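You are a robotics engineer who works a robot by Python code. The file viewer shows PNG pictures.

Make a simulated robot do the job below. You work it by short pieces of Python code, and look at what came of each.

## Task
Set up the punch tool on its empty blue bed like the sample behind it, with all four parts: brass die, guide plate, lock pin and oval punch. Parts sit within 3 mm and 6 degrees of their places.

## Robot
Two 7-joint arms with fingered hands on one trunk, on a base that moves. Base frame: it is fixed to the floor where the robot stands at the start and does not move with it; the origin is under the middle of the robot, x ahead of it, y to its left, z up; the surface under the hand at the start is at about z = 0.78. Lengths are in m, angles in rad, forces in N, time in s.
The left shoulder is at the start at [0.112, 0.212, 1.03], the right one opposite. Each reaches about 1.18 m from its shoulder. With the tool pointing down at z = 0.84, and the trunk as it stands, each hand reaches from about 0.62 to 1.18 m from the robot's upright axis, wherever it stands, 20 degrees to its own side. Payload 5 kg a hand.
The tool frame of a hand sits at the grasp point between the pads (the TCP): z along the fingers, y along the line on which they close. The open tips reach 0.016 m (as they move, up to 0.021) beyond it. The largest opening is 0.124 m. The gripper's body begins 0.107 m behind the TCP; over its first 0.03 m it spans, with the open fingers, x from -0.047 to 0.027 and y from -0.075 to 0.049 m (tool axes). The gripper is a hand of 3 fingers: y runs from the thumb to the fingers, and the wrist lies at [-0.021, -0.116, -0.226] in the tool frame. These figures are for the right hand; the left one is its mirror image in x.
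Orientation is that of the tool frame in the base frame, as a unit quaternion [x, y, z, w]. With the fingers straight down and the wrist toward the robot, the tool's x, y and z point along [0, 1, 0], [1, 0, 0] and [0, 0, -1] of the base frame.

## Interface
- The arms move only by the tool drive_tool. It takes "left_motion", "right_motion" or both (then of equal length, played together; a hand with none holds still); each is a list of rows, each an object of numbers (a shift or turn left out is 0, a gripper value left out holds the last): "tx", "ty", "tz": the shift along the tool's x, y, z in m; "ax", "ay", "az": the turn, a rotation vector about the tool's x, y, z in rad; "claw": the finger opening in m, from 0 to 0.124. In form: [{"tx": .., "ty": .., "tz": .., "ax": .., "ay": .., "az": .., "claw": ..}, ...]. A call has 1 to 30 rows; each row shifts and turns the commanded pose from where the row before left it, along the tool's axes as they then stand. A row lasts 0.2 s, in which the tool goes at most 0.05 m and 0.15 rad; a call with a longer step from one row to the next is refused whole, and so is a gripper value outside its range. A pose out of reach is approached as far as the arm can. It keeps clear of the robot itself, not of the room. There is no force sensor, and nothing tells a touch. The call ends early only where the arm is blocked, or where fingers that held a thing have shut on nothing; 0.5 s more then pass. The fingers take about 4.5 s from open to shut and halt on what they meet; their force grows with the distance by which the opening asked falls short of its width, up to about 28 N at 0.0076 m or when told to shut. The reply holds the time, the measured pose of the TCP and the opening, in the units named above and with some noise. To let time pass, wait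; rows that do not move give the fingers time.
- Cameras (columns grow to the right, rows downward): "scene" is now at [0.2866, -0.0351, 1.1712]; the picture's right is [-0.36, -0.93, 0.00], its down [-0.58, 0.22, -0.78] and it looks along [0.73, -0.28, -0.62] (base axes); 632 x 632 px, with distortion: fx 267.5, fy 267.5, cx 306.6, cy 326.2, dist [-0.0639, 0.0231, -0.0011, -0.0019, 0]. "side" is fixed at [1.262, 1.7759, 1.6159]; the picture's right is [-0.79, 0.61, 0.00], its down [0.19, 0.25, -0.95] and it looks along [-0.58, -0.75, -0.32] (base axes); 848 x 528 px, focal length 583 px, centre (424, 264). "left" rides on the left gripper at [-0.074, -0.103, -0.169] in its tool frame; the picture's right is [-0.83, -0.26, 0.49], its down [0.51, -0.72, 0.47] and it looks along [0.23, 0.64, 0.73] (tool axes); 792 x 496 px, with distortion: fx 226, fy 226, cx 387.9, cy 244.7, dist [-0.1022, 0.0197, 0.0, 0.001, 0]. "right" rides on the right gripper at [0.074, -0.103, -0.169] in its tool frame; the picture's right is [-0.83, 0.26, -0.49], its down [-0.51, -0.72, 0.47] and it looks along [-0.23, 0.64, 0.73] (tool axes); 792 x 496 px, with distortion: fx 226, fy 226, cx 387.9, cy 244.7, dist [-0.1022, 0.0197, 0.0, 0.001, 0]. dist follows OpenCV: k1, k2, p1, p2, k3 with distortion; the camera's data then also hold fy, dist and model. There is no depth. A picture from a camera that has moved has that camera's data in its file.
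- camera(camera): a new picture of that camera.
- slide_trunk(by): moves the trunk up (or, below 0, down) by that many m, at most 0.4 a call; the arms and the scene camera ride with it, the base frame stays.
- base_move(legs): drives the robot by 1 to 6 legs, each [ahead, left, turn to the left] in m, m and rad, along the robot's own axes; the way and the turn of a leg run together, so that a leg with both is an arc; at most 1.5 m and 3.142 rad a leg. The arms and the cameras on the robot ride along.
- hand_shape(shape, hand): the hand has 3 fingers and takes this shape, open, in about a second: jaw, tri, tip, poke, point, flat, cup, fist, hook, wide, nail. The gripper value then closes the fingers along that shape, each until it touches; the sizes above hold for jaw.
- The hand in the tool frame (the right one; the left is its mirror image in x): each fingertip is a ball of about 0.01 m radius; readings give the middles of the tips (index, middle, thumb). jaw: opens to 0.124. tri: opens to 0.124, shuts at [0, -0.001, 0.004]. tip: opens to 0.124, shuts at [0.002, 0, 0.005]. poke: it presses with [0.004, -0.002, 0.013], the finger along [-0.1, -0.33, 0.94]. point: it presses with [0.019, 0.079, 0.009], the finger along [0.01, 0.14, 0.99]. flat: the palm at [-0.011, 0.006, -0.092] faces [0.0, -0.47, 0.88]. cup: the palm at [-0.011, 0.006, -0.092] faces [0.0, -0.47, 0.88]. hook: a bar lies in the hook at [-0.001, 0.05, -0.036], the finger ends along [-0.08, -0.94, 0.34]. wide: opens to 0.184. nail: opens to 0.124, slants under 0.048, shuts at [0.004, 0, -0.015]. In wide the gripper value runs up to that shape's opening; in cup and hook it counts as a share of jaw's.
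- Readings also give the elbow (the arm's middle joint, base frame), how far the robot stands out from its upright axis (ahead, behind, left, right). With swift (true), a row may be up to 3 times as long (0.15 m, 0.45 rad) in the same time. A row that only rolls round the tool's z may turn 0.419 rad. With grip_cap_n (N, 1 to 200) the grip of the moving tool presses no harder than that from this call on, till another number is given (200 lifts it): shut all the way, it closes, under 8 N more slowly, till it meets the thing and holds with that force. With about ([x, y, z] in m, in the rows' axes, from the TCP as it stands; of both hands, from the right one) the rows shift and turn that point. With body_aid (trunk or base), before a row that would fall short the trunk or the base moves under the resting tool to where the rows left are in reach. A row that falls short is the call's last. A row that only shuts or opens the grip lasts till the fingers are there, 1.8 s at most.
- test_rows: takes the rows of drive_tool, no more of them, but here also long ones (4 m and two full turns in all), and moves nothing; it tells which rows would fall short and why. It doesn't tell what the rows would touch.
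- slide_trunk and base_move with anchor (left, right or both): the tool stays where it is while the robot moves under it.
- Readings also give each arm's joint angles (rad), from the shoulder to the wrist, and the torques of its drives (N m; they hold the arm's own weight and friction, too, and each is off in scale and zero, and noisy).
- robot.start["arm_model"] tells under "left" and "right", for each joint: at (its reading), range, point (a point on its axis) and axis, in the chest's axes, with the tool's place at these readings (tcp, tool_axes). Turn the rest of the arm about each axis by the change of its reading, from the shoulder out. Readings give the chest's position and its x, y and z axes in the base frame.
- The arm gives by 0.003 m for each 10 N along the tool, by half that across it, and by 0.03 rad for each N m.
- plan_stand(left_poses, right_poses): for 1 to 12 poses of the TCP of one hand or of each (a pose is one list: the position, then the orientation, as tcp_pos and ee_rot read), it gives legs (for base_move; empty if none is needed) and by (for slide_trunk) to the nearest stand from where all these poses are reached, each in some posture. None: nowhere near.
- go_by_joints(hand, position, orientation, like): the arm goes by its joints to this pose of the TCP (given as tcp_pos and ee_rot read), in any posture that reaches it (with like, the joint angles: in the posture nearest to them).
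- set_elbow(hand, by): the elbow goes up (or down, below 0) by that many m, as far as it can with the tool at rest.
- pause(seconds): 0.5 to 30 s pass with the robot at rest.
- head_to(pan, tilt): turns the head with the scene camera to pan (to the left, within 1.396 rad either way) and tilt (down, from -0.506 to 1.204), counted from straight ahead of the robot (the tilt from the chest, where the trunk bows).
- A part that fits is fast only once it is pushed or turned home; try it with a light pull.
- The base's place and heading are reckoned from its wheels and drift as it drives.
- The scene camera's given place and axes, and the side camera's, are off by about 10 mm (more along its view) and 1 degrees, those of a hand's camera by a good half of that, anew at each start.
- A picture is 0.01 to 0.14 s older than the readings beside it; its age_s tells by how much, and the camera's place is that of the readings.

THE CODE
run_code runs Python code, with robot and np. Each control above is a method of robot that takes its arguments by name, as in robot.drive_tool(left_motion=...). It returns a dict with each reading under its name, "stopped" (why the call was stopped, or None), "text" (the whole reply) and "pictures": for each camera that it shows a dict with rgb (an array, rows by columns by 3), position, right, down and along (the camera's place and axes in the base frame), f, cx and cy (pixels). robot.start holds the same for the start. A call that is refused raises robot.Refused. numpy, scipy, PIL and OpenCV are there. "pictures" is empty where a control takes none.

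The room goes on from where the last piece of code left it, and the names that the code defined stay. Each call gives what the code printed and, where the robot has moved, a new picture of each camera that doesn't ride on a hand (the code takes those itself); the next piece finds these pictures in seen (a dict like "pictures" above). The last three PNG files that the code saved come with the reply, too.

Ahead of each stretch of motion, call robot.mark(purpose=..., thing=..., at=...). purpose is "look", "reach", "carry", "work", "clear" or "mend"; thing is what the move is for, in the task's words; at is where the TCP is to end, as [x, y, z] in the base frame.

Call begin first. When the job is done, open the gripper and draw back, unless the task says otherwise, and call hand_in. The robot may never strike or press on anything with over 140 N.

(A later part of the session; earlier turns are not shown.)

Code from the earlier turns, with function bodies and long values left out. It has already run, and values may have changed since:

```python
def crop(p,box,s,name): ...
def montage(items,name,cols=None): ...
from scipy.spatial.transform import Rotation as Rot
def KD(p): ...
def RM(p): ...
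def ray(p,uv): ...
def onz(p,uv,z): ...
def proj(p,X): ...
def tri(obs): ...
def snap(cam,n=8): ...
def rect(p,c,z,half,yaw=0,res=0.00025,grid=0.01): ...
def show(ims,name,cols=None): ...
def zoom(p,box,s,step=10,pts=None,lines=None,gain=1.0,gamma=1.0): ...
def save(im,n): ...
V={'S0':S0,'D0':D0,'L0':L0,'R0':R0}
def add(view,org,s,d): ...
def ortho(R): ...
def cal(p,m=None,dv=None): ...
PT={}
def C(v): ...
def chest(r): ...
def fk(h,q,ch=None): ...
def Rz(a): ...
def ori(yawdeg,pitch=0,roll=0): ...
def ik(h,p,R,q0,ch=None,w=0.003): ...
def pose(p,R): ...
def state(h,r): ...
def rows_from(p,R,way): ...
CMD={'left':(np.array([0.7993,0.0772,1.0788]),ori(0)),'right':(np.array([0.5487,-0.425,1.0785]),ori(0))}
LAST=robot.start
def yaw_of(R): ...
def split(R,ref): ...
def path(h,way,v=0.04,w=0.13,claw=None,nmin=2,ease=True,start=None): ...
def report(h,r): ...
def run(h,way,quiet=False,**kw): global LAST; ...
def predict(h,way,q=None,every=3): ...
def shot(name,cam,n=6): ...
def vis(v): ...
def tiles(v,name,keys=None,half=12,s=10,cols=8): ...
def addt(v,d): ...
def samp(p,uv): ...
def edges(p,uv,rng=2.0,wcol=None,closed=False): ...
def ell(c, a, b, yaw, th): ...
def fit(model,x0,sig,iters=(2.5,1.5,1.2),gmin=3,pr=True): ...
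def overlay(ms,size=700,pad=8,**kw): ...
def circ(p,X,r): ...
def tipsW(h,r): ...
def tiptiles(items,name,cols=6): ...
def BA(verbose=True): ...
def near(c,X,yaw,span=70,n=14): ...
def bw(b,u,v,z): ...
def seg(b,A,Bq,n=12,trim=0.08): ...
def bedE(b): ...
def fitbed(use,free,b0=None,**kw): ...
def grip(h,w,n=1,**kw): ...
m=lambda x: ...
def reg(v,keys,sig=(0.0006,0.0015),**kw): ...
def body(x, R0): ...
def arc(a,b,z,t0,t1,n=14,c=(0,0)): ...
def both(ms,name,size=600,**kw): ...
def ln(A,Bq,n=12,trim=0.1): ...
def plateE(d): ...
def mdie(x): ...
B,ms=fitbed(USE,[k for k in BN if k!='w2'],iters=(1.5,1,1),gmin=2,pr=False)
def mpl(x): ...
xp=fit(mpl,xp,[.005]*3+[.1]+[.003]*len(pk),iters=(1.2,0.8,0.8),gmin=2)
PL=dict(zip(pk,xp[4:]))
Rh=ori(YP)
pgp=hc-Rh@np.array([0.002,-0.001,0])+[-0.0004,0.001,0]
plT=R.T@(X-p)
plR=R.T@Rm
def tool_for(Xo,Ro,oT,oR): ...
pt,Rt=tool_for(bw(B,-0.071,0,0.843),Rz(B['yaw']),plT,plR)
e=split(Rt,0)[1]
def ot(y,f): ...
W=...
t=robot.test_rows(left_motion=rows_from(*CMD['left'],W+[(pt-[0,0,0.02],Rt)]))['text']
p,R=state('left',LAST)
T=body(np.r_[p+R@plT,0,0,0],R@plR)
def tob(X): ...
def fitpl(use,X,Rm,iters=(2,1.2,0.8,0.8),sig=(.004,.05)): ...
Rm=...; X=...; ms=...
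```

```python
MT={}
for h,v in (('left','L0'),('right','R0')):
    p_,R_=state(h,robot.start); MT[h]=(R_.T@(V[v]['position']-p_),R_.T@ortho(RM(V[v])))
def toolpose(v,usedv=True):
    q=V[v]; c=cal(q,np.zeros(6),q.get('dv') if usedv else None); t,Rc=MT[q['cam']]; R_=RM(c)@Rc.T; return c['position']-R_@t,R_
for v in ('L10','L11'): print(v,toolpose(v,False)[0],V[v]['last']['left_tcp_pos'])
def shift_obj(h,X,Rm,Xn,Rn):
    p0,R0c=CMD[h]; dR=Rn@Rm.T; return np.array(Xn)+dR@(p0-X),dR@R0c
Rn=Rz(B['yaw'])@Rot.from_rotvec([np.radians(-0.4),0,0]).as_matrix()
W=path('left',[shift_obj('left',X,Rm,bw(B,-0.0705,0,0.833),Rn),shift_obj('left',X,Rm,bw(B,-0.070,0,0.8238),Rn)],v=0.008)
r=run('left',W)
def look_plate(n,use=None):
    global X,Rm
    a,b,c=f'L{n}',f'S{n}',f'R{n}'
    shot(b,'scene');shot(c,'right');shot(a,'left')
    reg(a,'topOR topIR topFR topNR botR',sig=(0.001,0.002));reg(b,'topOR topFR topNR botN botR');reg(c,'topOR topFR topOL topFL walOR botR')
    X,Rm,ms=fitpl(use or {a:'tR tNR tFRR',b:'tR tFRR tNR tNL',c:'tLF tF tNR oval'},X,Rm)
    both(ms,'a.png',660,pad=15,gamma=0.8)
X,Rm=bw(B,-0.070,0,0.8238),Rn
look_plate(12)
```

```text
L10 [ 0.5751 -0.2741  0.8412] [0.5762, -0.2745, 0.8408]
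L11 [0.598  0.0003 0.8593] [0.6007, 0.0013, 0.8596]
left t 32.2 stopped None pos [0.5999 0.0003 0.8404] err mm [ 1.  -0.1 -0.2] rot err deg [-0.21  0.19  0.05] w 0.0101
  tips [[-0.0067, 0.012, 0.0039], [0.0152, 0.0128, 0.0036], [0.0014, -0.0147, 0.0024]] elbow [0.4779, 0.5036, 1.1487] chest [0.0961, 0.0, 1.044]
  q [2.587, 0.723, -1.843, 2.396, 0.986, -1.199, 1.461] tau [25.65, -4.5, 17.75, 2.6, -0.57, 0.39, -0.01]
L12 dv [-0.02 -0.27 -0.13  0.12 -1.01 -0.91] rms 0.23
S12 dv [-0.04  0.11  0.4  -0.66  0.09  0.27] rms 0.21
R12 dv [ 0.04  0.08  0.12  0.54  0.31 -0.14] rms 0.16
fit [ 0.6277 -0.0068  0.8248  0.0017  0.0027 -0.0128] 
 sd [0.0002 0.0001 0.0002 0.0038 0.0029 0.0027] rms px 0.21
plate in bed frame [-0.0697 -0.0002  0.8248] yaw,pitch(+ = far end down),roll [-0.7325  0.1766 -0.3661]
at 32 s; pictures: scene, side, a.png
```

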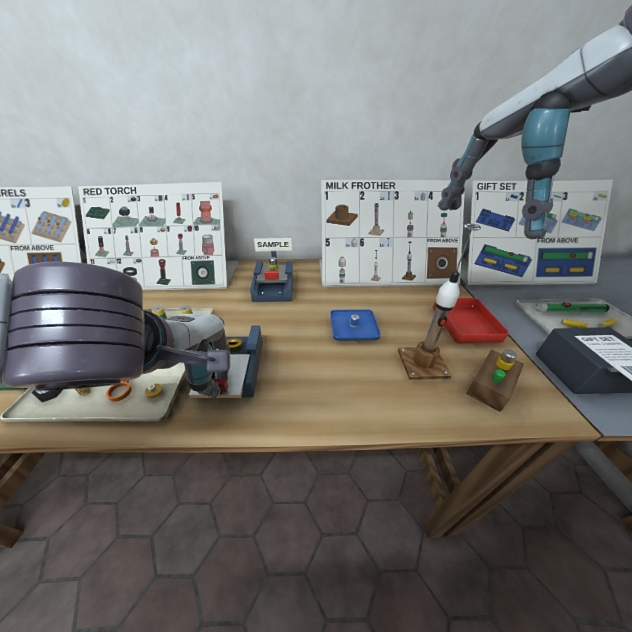

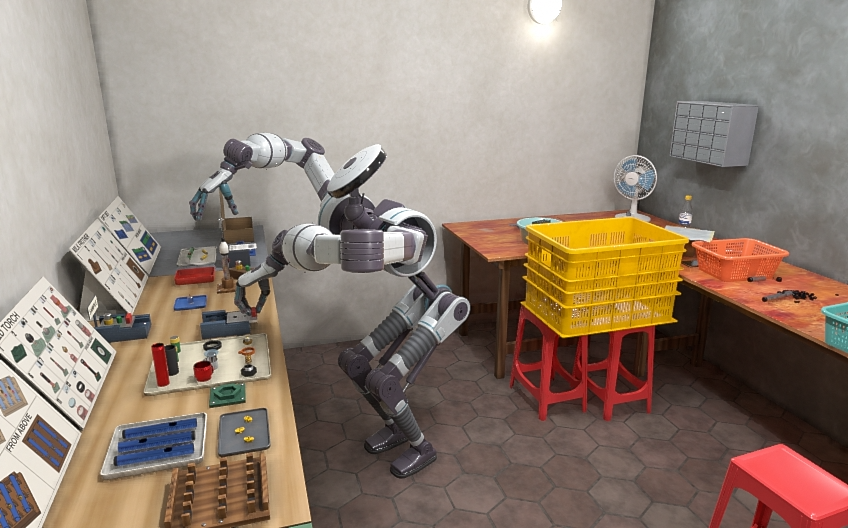

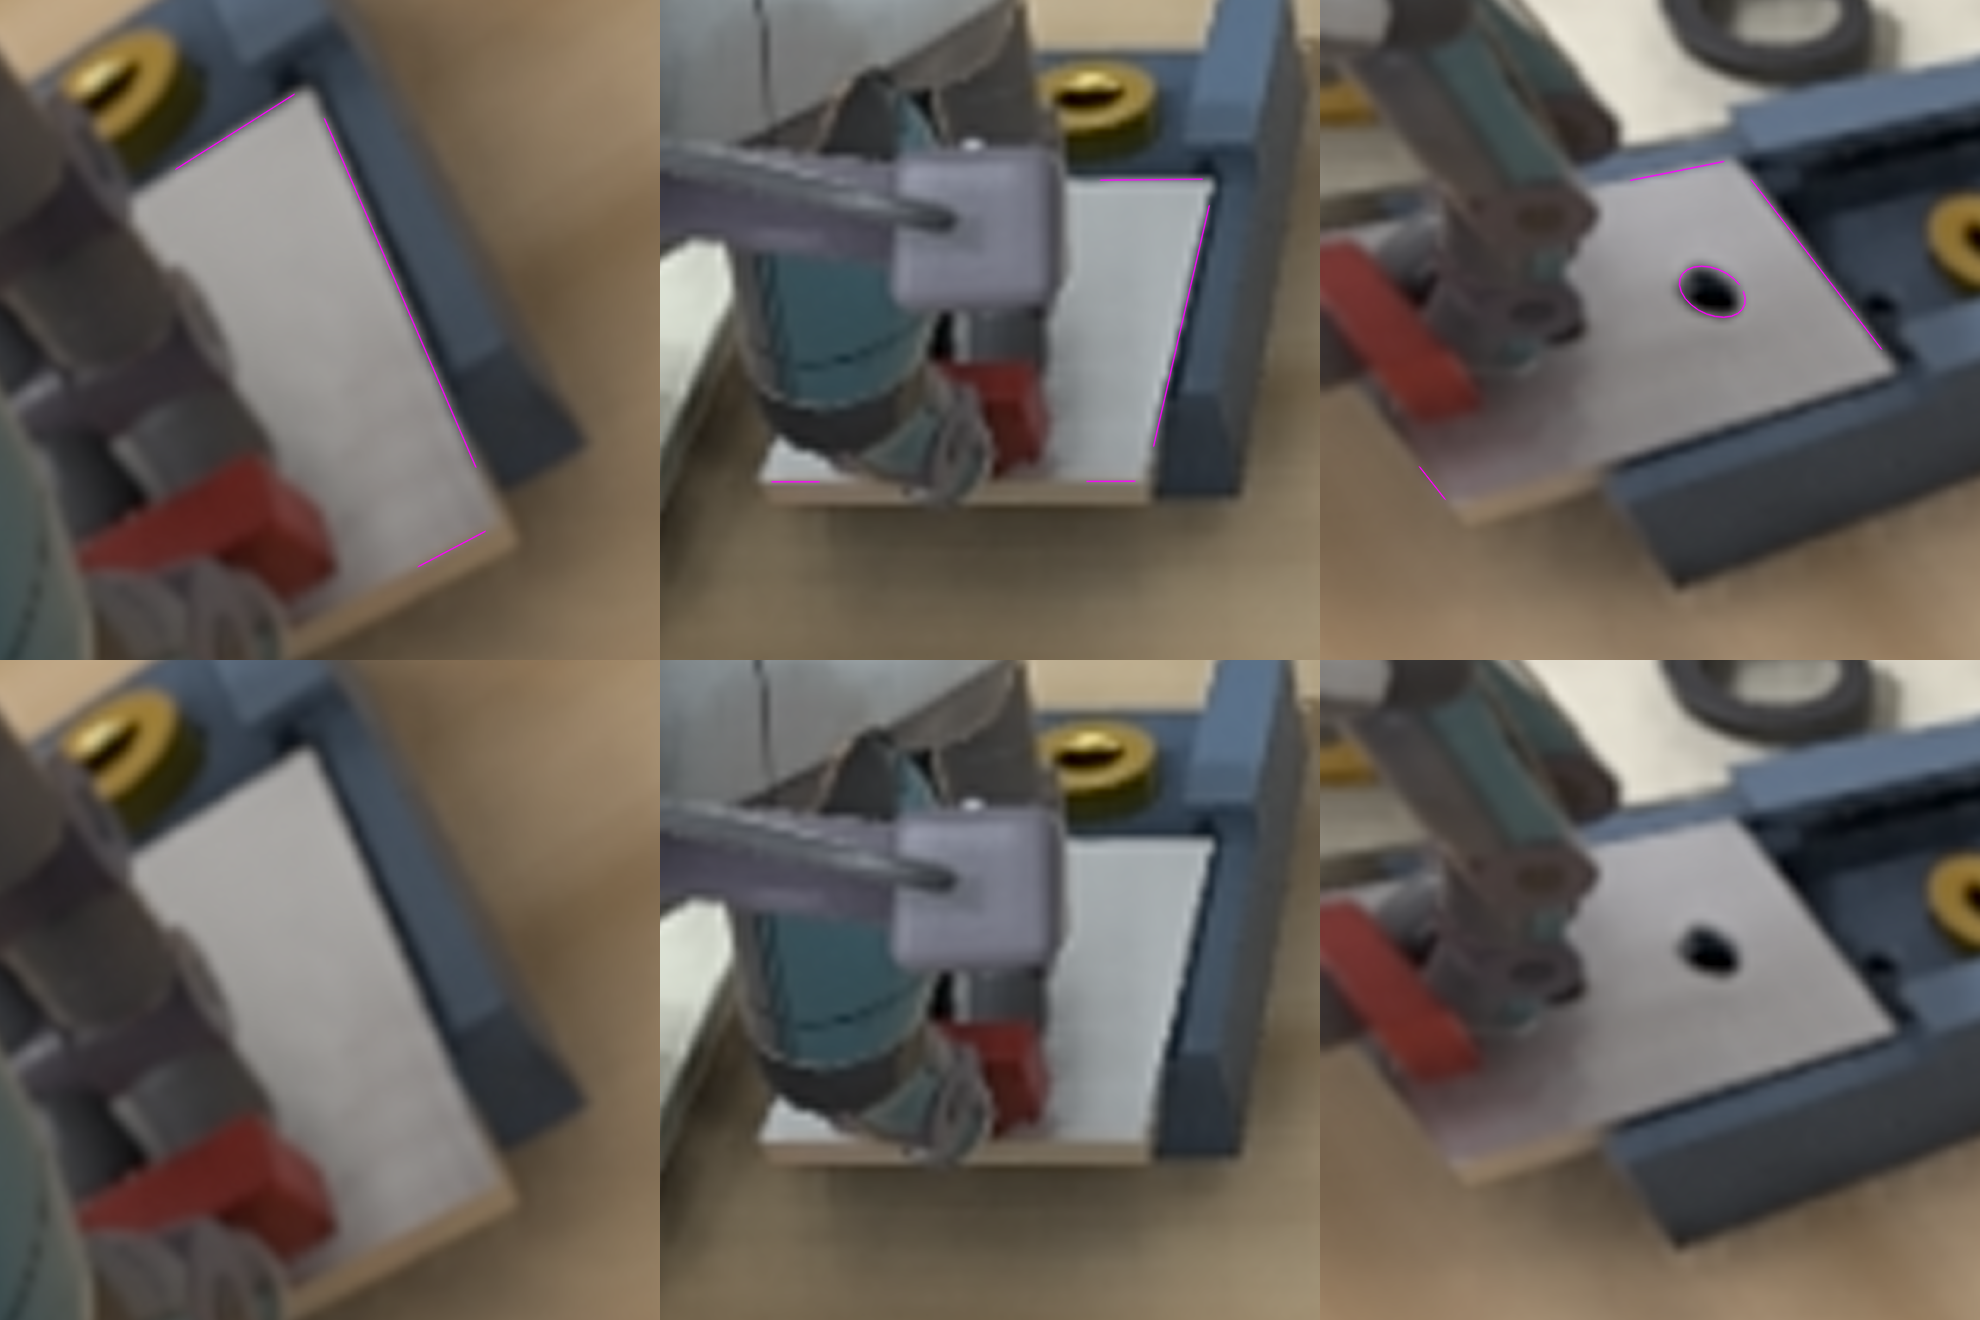

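```python
U=Rz(B['yaw'])[:,0]; p0,R0c=CMD['left']
robot.mark(purpose='work',thing='guide plate',at=list(map(float,p0+U*0.07)))
R1=Rz(np.radians(0.35))@R0c
r=run('left',path('left',[(p0+U*0.003+[0,0,-0.001],R1),(p0+U*0.02+[0,0,-0.001],R1)],v=0.006))
X=X+U*0.02+[0,0,-0.001]; look_plate(13)
```

```text
left t 33.8 stopped None pos [ 0.6178 -0.0071  0.8415] err mm [ 0.2 -0.3  1.9] rot err deg [-0.21  0.19 -0.3 ] w 0.0102
  tips [[-0.0067, 0.012, 0.0039], [0.0152, 0.0128, 0.0036], [0.0016, -0.0152, 0.0027]] elbow [0.4792, 0.4934, 1.1492] chest [0.095, 0.0006, 1.0443]
  q [2.583, 0.698, -1.848, 2.347, 0.991, -1.178, 1.442] tau [25.07, -4.38, 16.73, 2.5, -0.56, 0.69, -0.03]
L13 dv [-0.35 -0.68 -0.2   0.82 -0.54 -0.43] rms 0.23
S13 dv [-0.01  0.12  0.13 -0.63  0.06  0.44] rms 0.18
R13 dv [0.05 0.11 0.13 0.42 0.26 0.01] rms 0.2
fit [ 0.6457 -0.0141  0.8244  0.0012 -0.0037  0.0072] 
 sd [0.0002 0.0001 0.0002 0.0048 0.0032 0.0029] rms px 0.23
plate in bed frame [-0.0502 -0.0006  0.8244] yaw,pitch(+ = far end down),roll [-0.3178  0.0021 -0.2254]
at 34 s; pictures: scene, side, a.png
```

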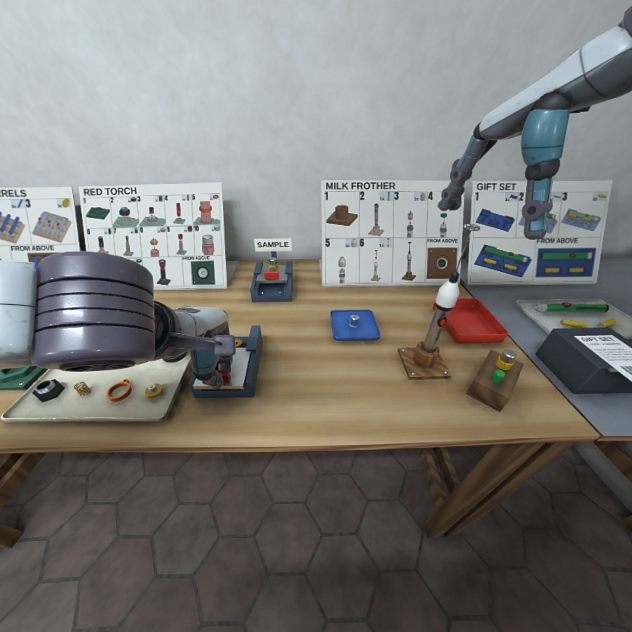

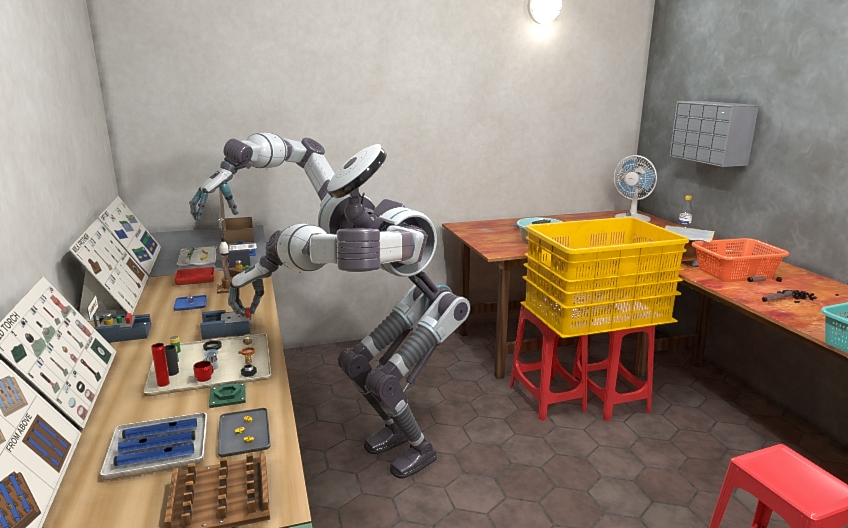

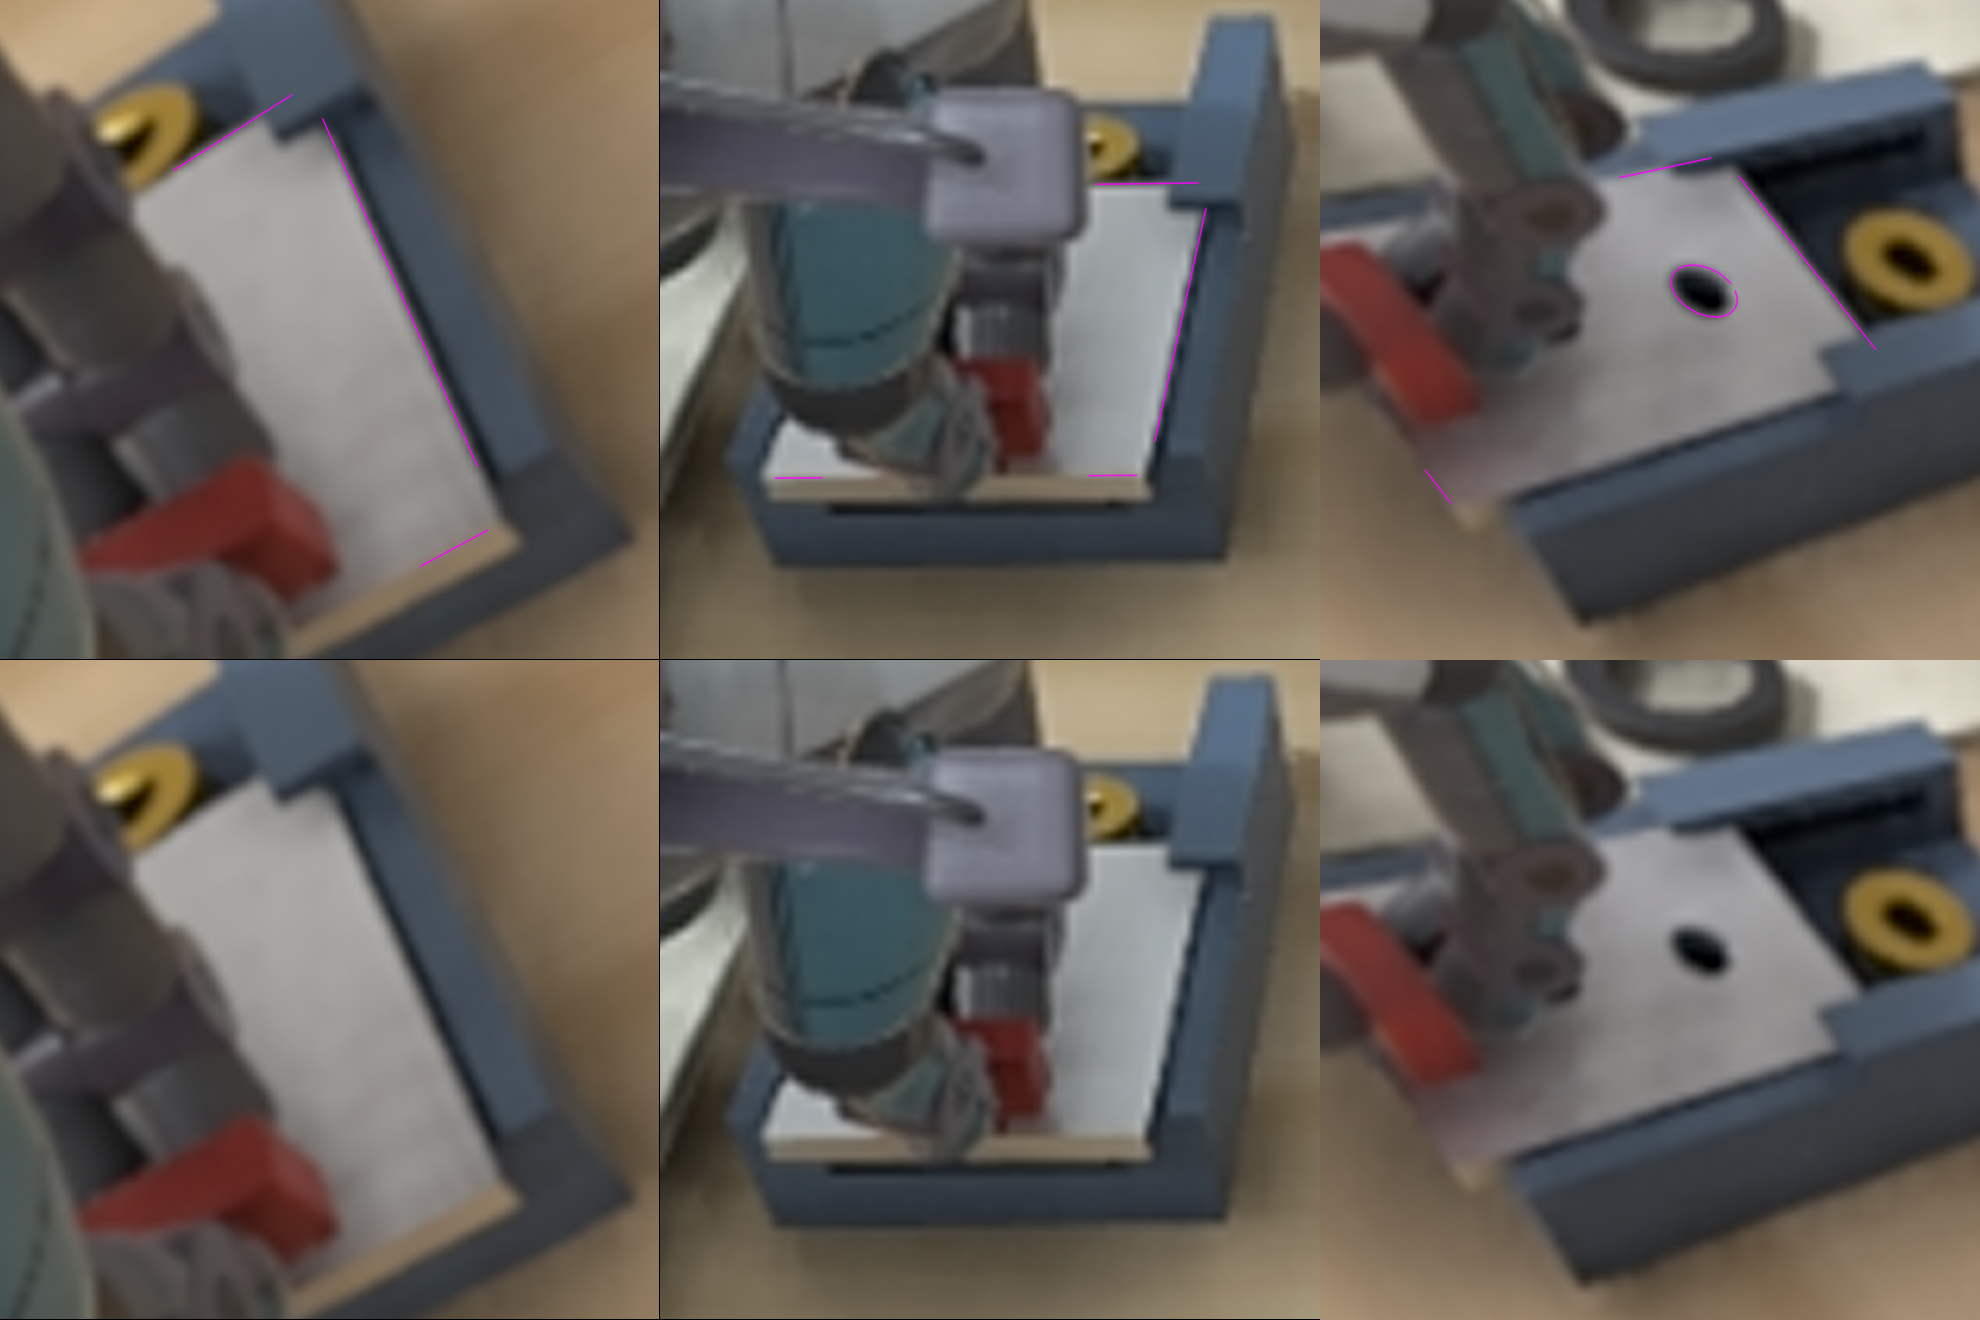

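```python
p0,R0c=CMD['left']; Vv=Rz(B['yaw'])[:,1]
r=run('left',path('left',[(p0+U*0.0517+Vv*0.0003,R0c)],v=0.009))
X=X+U*0.0508; look_plate(14)
```

```text
left t 35.7 stopped None pos [ 0.6657 -0.0267  0.8416] err mm [-0.2 -1.6  2. ] rot err deg [-0.18  0.35 -0.3 ] w 0.0101
  tips [[-0.0067, 0.012, 0.0039], [0.0146, 0.0116, 0.0046], [0.0012, -0.0149, 0.002]] elbow [0.4983, 0.4726, 1.1486] chest [0.0954, -0.0007, 1.042]
  q [2.571, 0.644, -1.847, 2.218, 1.019, -1.133, 1.377] tau [26.44, -4.48, 17.6, 1.96, -0.49, 0.7, -0.07]
L14 dv [-0.71 -0.59 -0.93  0.77 -1.02 -0.39] rms 0.24
S14 dv [ 0.03  0.23 -0.01 -0.57 -0.2  -0.22] rms 0.25
R14 dv [ 0.09  0.03  0.11  0.44  0.31 -0.04] rms 0.23
fit [ 0.6931 -0.0324  0.8247  0.0009 -0.0022  0.005 ] 
 sd [0.0003 0.0002 0.0003 0.0047 0.0036 0.0037] rms px 0.24
plate in bed frame [ 0.0006 -0.0006  0.8247] yaw,pitch(+ = far end down),roll [-0.0289 -0.0949 -0.1335]
at 36 s; pictures: scene, side, a.png
```

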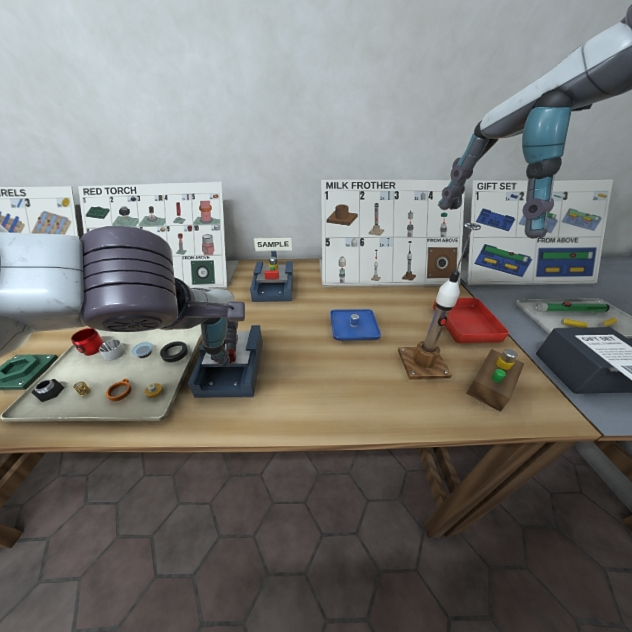

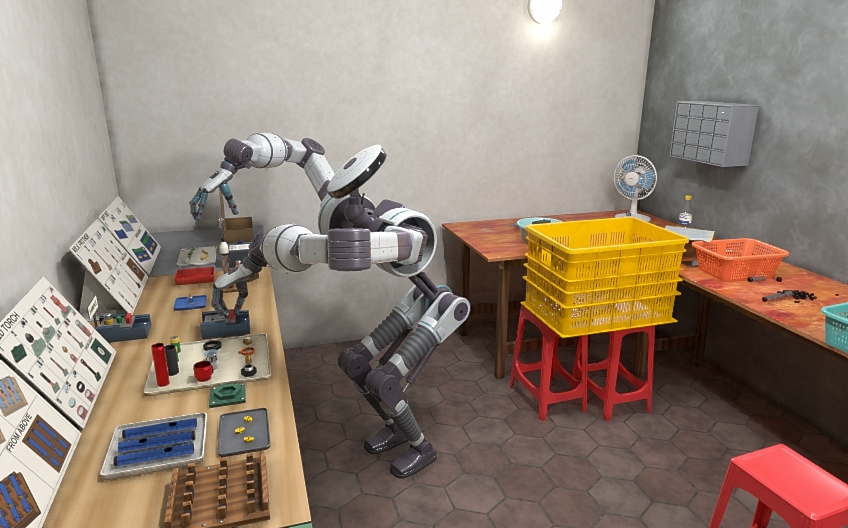

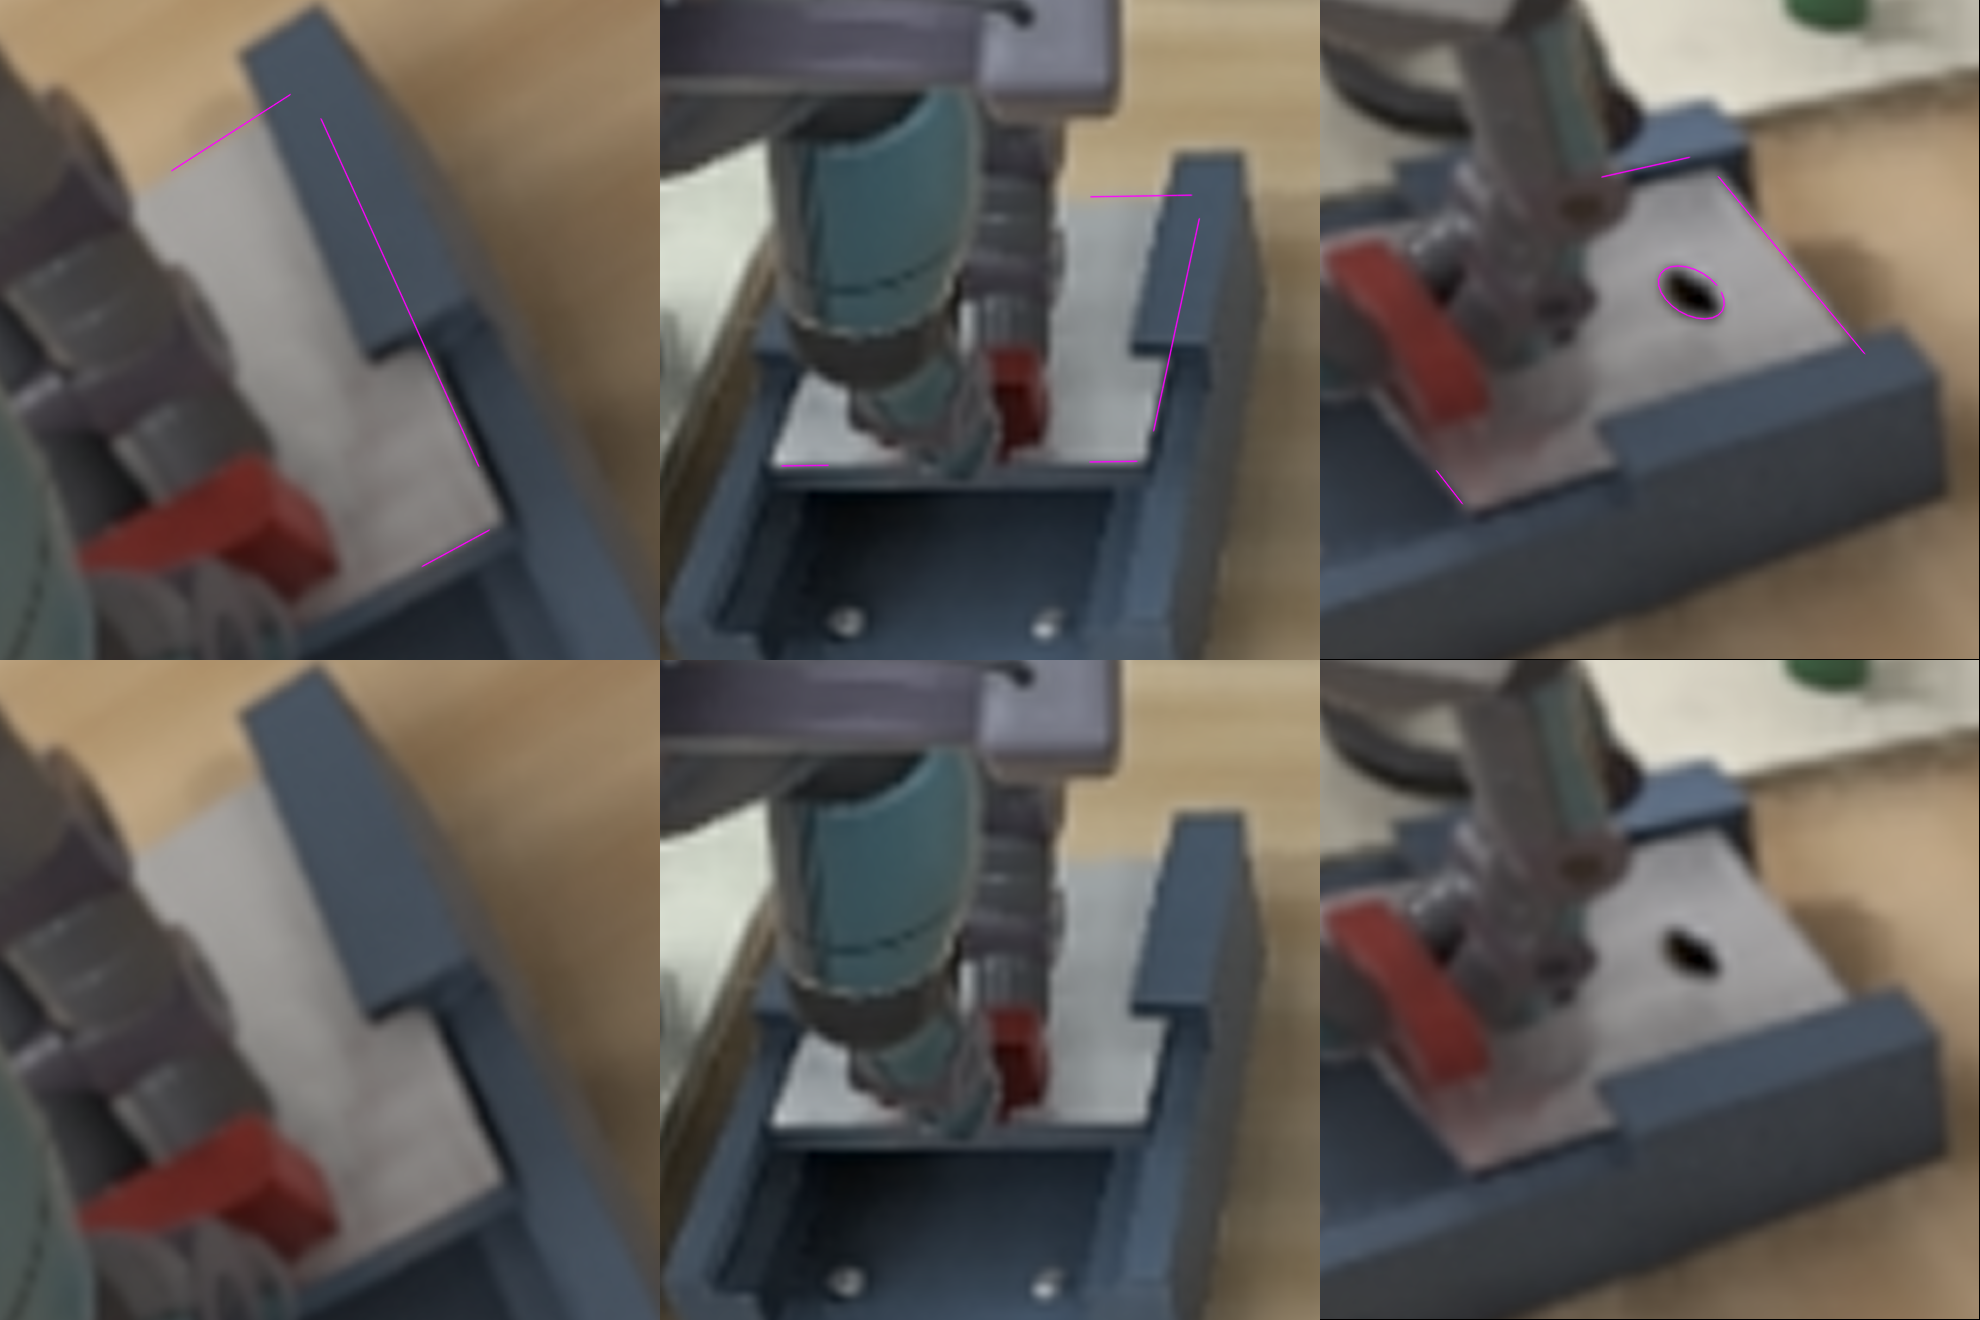

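```python
park=bw(B,-0.045,0.185,0.89)
robot.mark(purpose='clear',thing='guide plate',at=list(map(float,park)))
p0,R0c=CMD['left']
W=[(p0,R0c,0.032)]+path('left',[(p0+[0,0,0.028],R0c),(bw(B,-0.035,0.05,0.888),ori(-26)),(park,ori(-40))],claw=0.032)
t=robot.test_rows(left_motion=rows_from(*CMD['left'],W))['text']; print(t); assert 'every row' in t
r=run('left',W)
shot('S15','scene');shot('R15','right');shot('L15','left');shot('D15','side')
reg('L15','topOL topOR topFL topFR topNL topNR walOL walOR floN botN',sig=(0.001,0.002));reg('S15','topOL topOR topFL topFR topNL topNR walOL walOR floN botN botR');reg('R15','topOR topFR topOL topFL walOL walOR botR')
X,Rm,ms=fitpl({'L15':'tN tF oval pin','S15':'tN tF','R15':'tN tF oval'},X,Rm)
both(ms,'a.png',660,pad=15,gamma=0.8)
```

```text
every row is in reach
left fingertips at the last pose, as now bent (base frame): [[0.723, 0.144, 0.886], [0.737, 0.161, 0.886], [0.707, 0.167, 0.888]]
left t 39.0 stopped None pos [0.7181 0.1572 0.8899] err mm [ 0.8  0.1 -0.1] rot err deg [-0.01 -0.26 -0.2 ] w 0.0331
  tips [[-0.0086, 0.0244, 0.0036], [0.0147, 0.026, 0.0047], [0.0008, -0.0269, 0.0036]] elbow [0.3772, 0.6027, 1.1237] chest [0.0969, 0.0, 1.0435]
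  q [2.621, 1.023, -1.829, 2.054, 1.539, -0.923, 0.382] tau [25.69, -8.13, 20.56, 1.68, 0.25, 1.48, 0.02]
L15 dv [ 0.32  0.27 -0.17 -0.13  0.66  0.58] rms 0.13
S15 dv [ 0.05  0.29  0.43 -0.7   0.2   0.24] rms 0.17
R15 dv [-0.37 -0.23  0.31  1.14  0.73 -1.2 ] rms 0.35
fit [ 0.6931 -0.0324  0.8246  0.0004  0.0041 -0.0031] 
 sd [0.0001 0.0002 0.0002 0.01   0.0047 0.0063] rms px 0.26
plate in bed frame [ 0.0006 -0.0005  0.8246] yaw,pitch(+ = far end down),roll [-0.2074  0.1326 -0.1993]
at 39 s; pictures: scene, side, a.png
```

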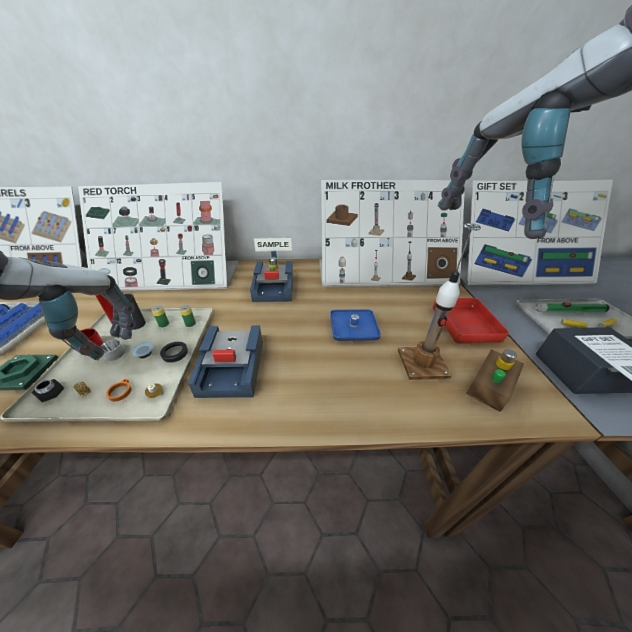

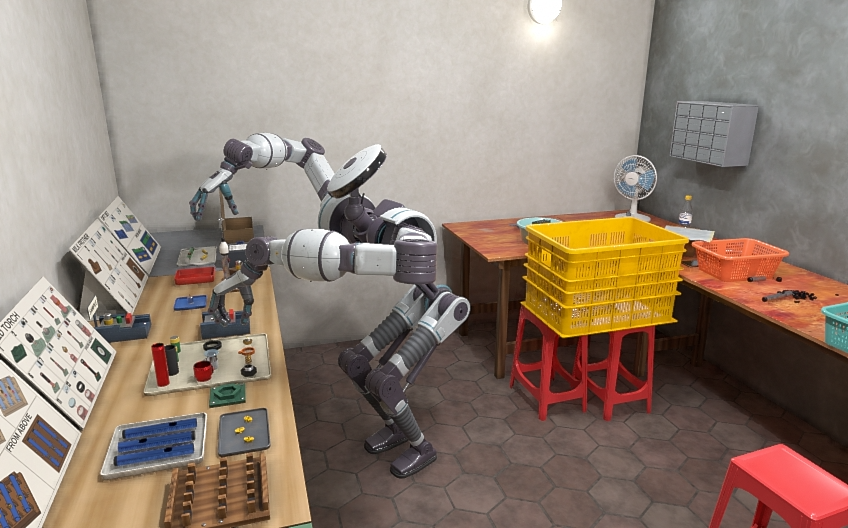

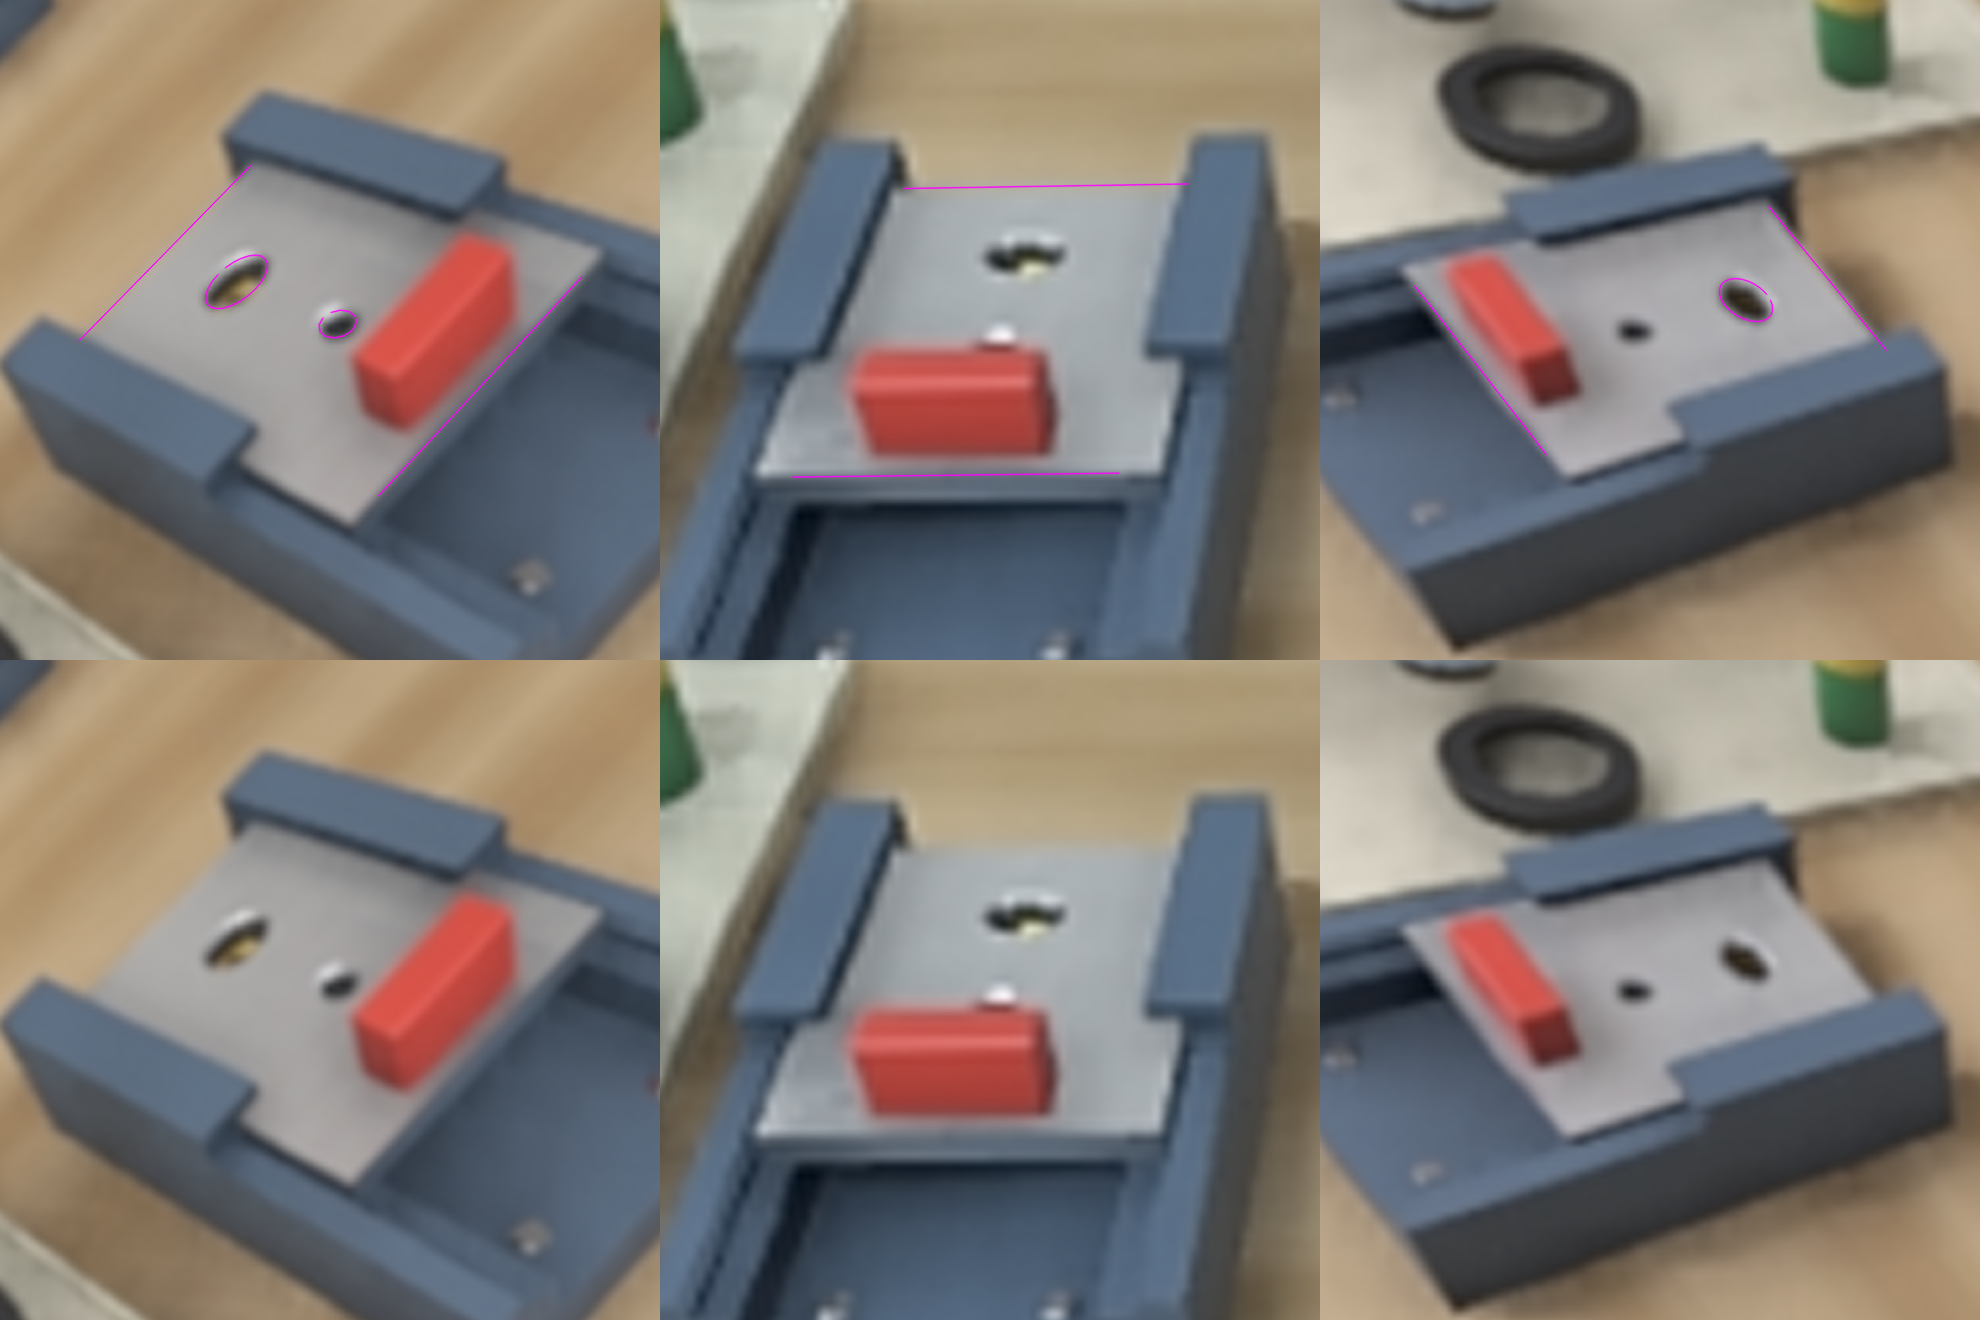

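```python
XPL,RPL=X.copy(),Rm.copy()
wh=PT['whisk']; print(wh,PT['pin'],PT['punch'])
FRO=[(np.array([wh[0],wh[1],z]),r_) for z,r_ in [(0.8,0.025),(0.83,0.015),(0.86,0.015),(0.89,0.018),(0.92,0.02),(0.95,0.02),(0.98,0.008),(1.01,0.003),(1.04,0.003),(wh[2],0.012)]]
def clear(W):
    out=[]
    for w_ in W:
        d=1
        for lo,hi in (([-0.037,-0.083,-0.159],[0.031,0.091,0.015]),([-0.075,-0.17,-0.29],[0.095,-0.03,-0.14])):
            for c,r_ in FRO:
                q=w_[1].T@(c-w_[0]); d=min(d,np.linalg.norm(q-np.clip(q,lo,hi))-r_)
        out.append(d)
    return np.round(np.array(out)*1e3)
Rg=ori(57); pgn=PT['pin']-Rg@np.array([-0.0035,0.002,0])
W=path('right',[([0.54,-0.47,1.09],ori(6)),([0.475,-0.515,1.05],ori(32)),([0.433,-0.48,0.95],ori(54)),([pgn[0],pgn[1],0.885],Rg)],claw=lambda t: None if t<0.2 else 0.03)
print(len(W),clear(W)); q=predict('right',W)
t=robot.test_rows(right_motion=rows_from(*CMD['right'],W+[(pgn,Rg)]))['text']; print(t); assert 'every row' in t and clear(W)[3:].min()>0
robot.mark(purpose='reach',thing='lock pin',at=list(map(float,pgn)))
r=run('right',W)
shot('S16','scene');shot('R16','right');shot('D16','side')
save(zoom(V['R16'],(0,0,792,496),2.4,50,pts=vis('R16').values()),'a.png')
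tiles('R16','c.png')
```

```text
[ 0.5437 -0.3975  1.0643] [ 0.4347 -0.4593  0.8381] [ 0.4544 -0.5024  0.8519]
12 [-3. 22. 42. 45. 37. 31. 35. 38. 23. 16. 14. 13.]
0 [ 0.547 -0.437  1.082] 1 q [ 1.22  2.03 -0.11  2.18  1.86 -1.13  0.52] elb [ 0.035 -0.641  1.23 ] wr [ 0.432 -0.461  1.308] 0.0
3 [ 0.509 -0.502  1.077] 19 q [ 1.56  1.99 -0.45  2.08  2.06 -1.19 -0.02] elb [-0.006 -0.655  1.171] wr [ 0.406 -0.56   1.302] 0.0
6 [ 0.458 -0.509  1.024] 40 q [ 1.78  2.02 -0.75  2.1   2.26 -1.23 -0.52] elb [-0.043 -0.653  1.139] wr [ 0.383 -0.6    1.25 ] 0.0
9 [ 0.432 -0.471  0.922] 56 q [ 1.83  2.04 -1.01  2.23  2.29 -1.13 -0.83] elb [-0.052 -0.652  1.125] wr [ 0.384 -0.579  1.147] 0.0
11 [ 0.431 -0.459  0.885] 57 q [ 1.82  2.03 -1.08  2.27  2.25 -1.06 -0.86] elb [-0.049 -0.654  1.125] wr [ 0.386 -0.568  1.11 ] 0.0
every row is in reach
right fingertips at the last pose, as now bent (base frame): [[0.462, -0.394, 0.833], [0.483, -0.407, 0.832], [0.391, -0.519, 0.835]]
right t 41.9 stopped None pos [ 0.4303 -0.4594  0.8844] err mm [-0.4 -0.3 -0.6] rot err deg [-0.01  0.36 -0.24] w 0.0281
  tips [[0.0076, 0.0211, 0.0044], [-0.015, 0.0232, 0.0046], [0.0015, -0.021, 0.0042]] elbow [-0.0488, -0.655, 1.1212] chest [0.0968, 0.0, 1.0435]
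  q [1.827, 2.03, -1.089, 2.267, 2.244, -1.065, -0.846] tau [5.45, 8.93, 21.16, -2.16, 0.79, 0.53, 0.34]
at 42 s; pictures: scene, side, a.png, c.png
```

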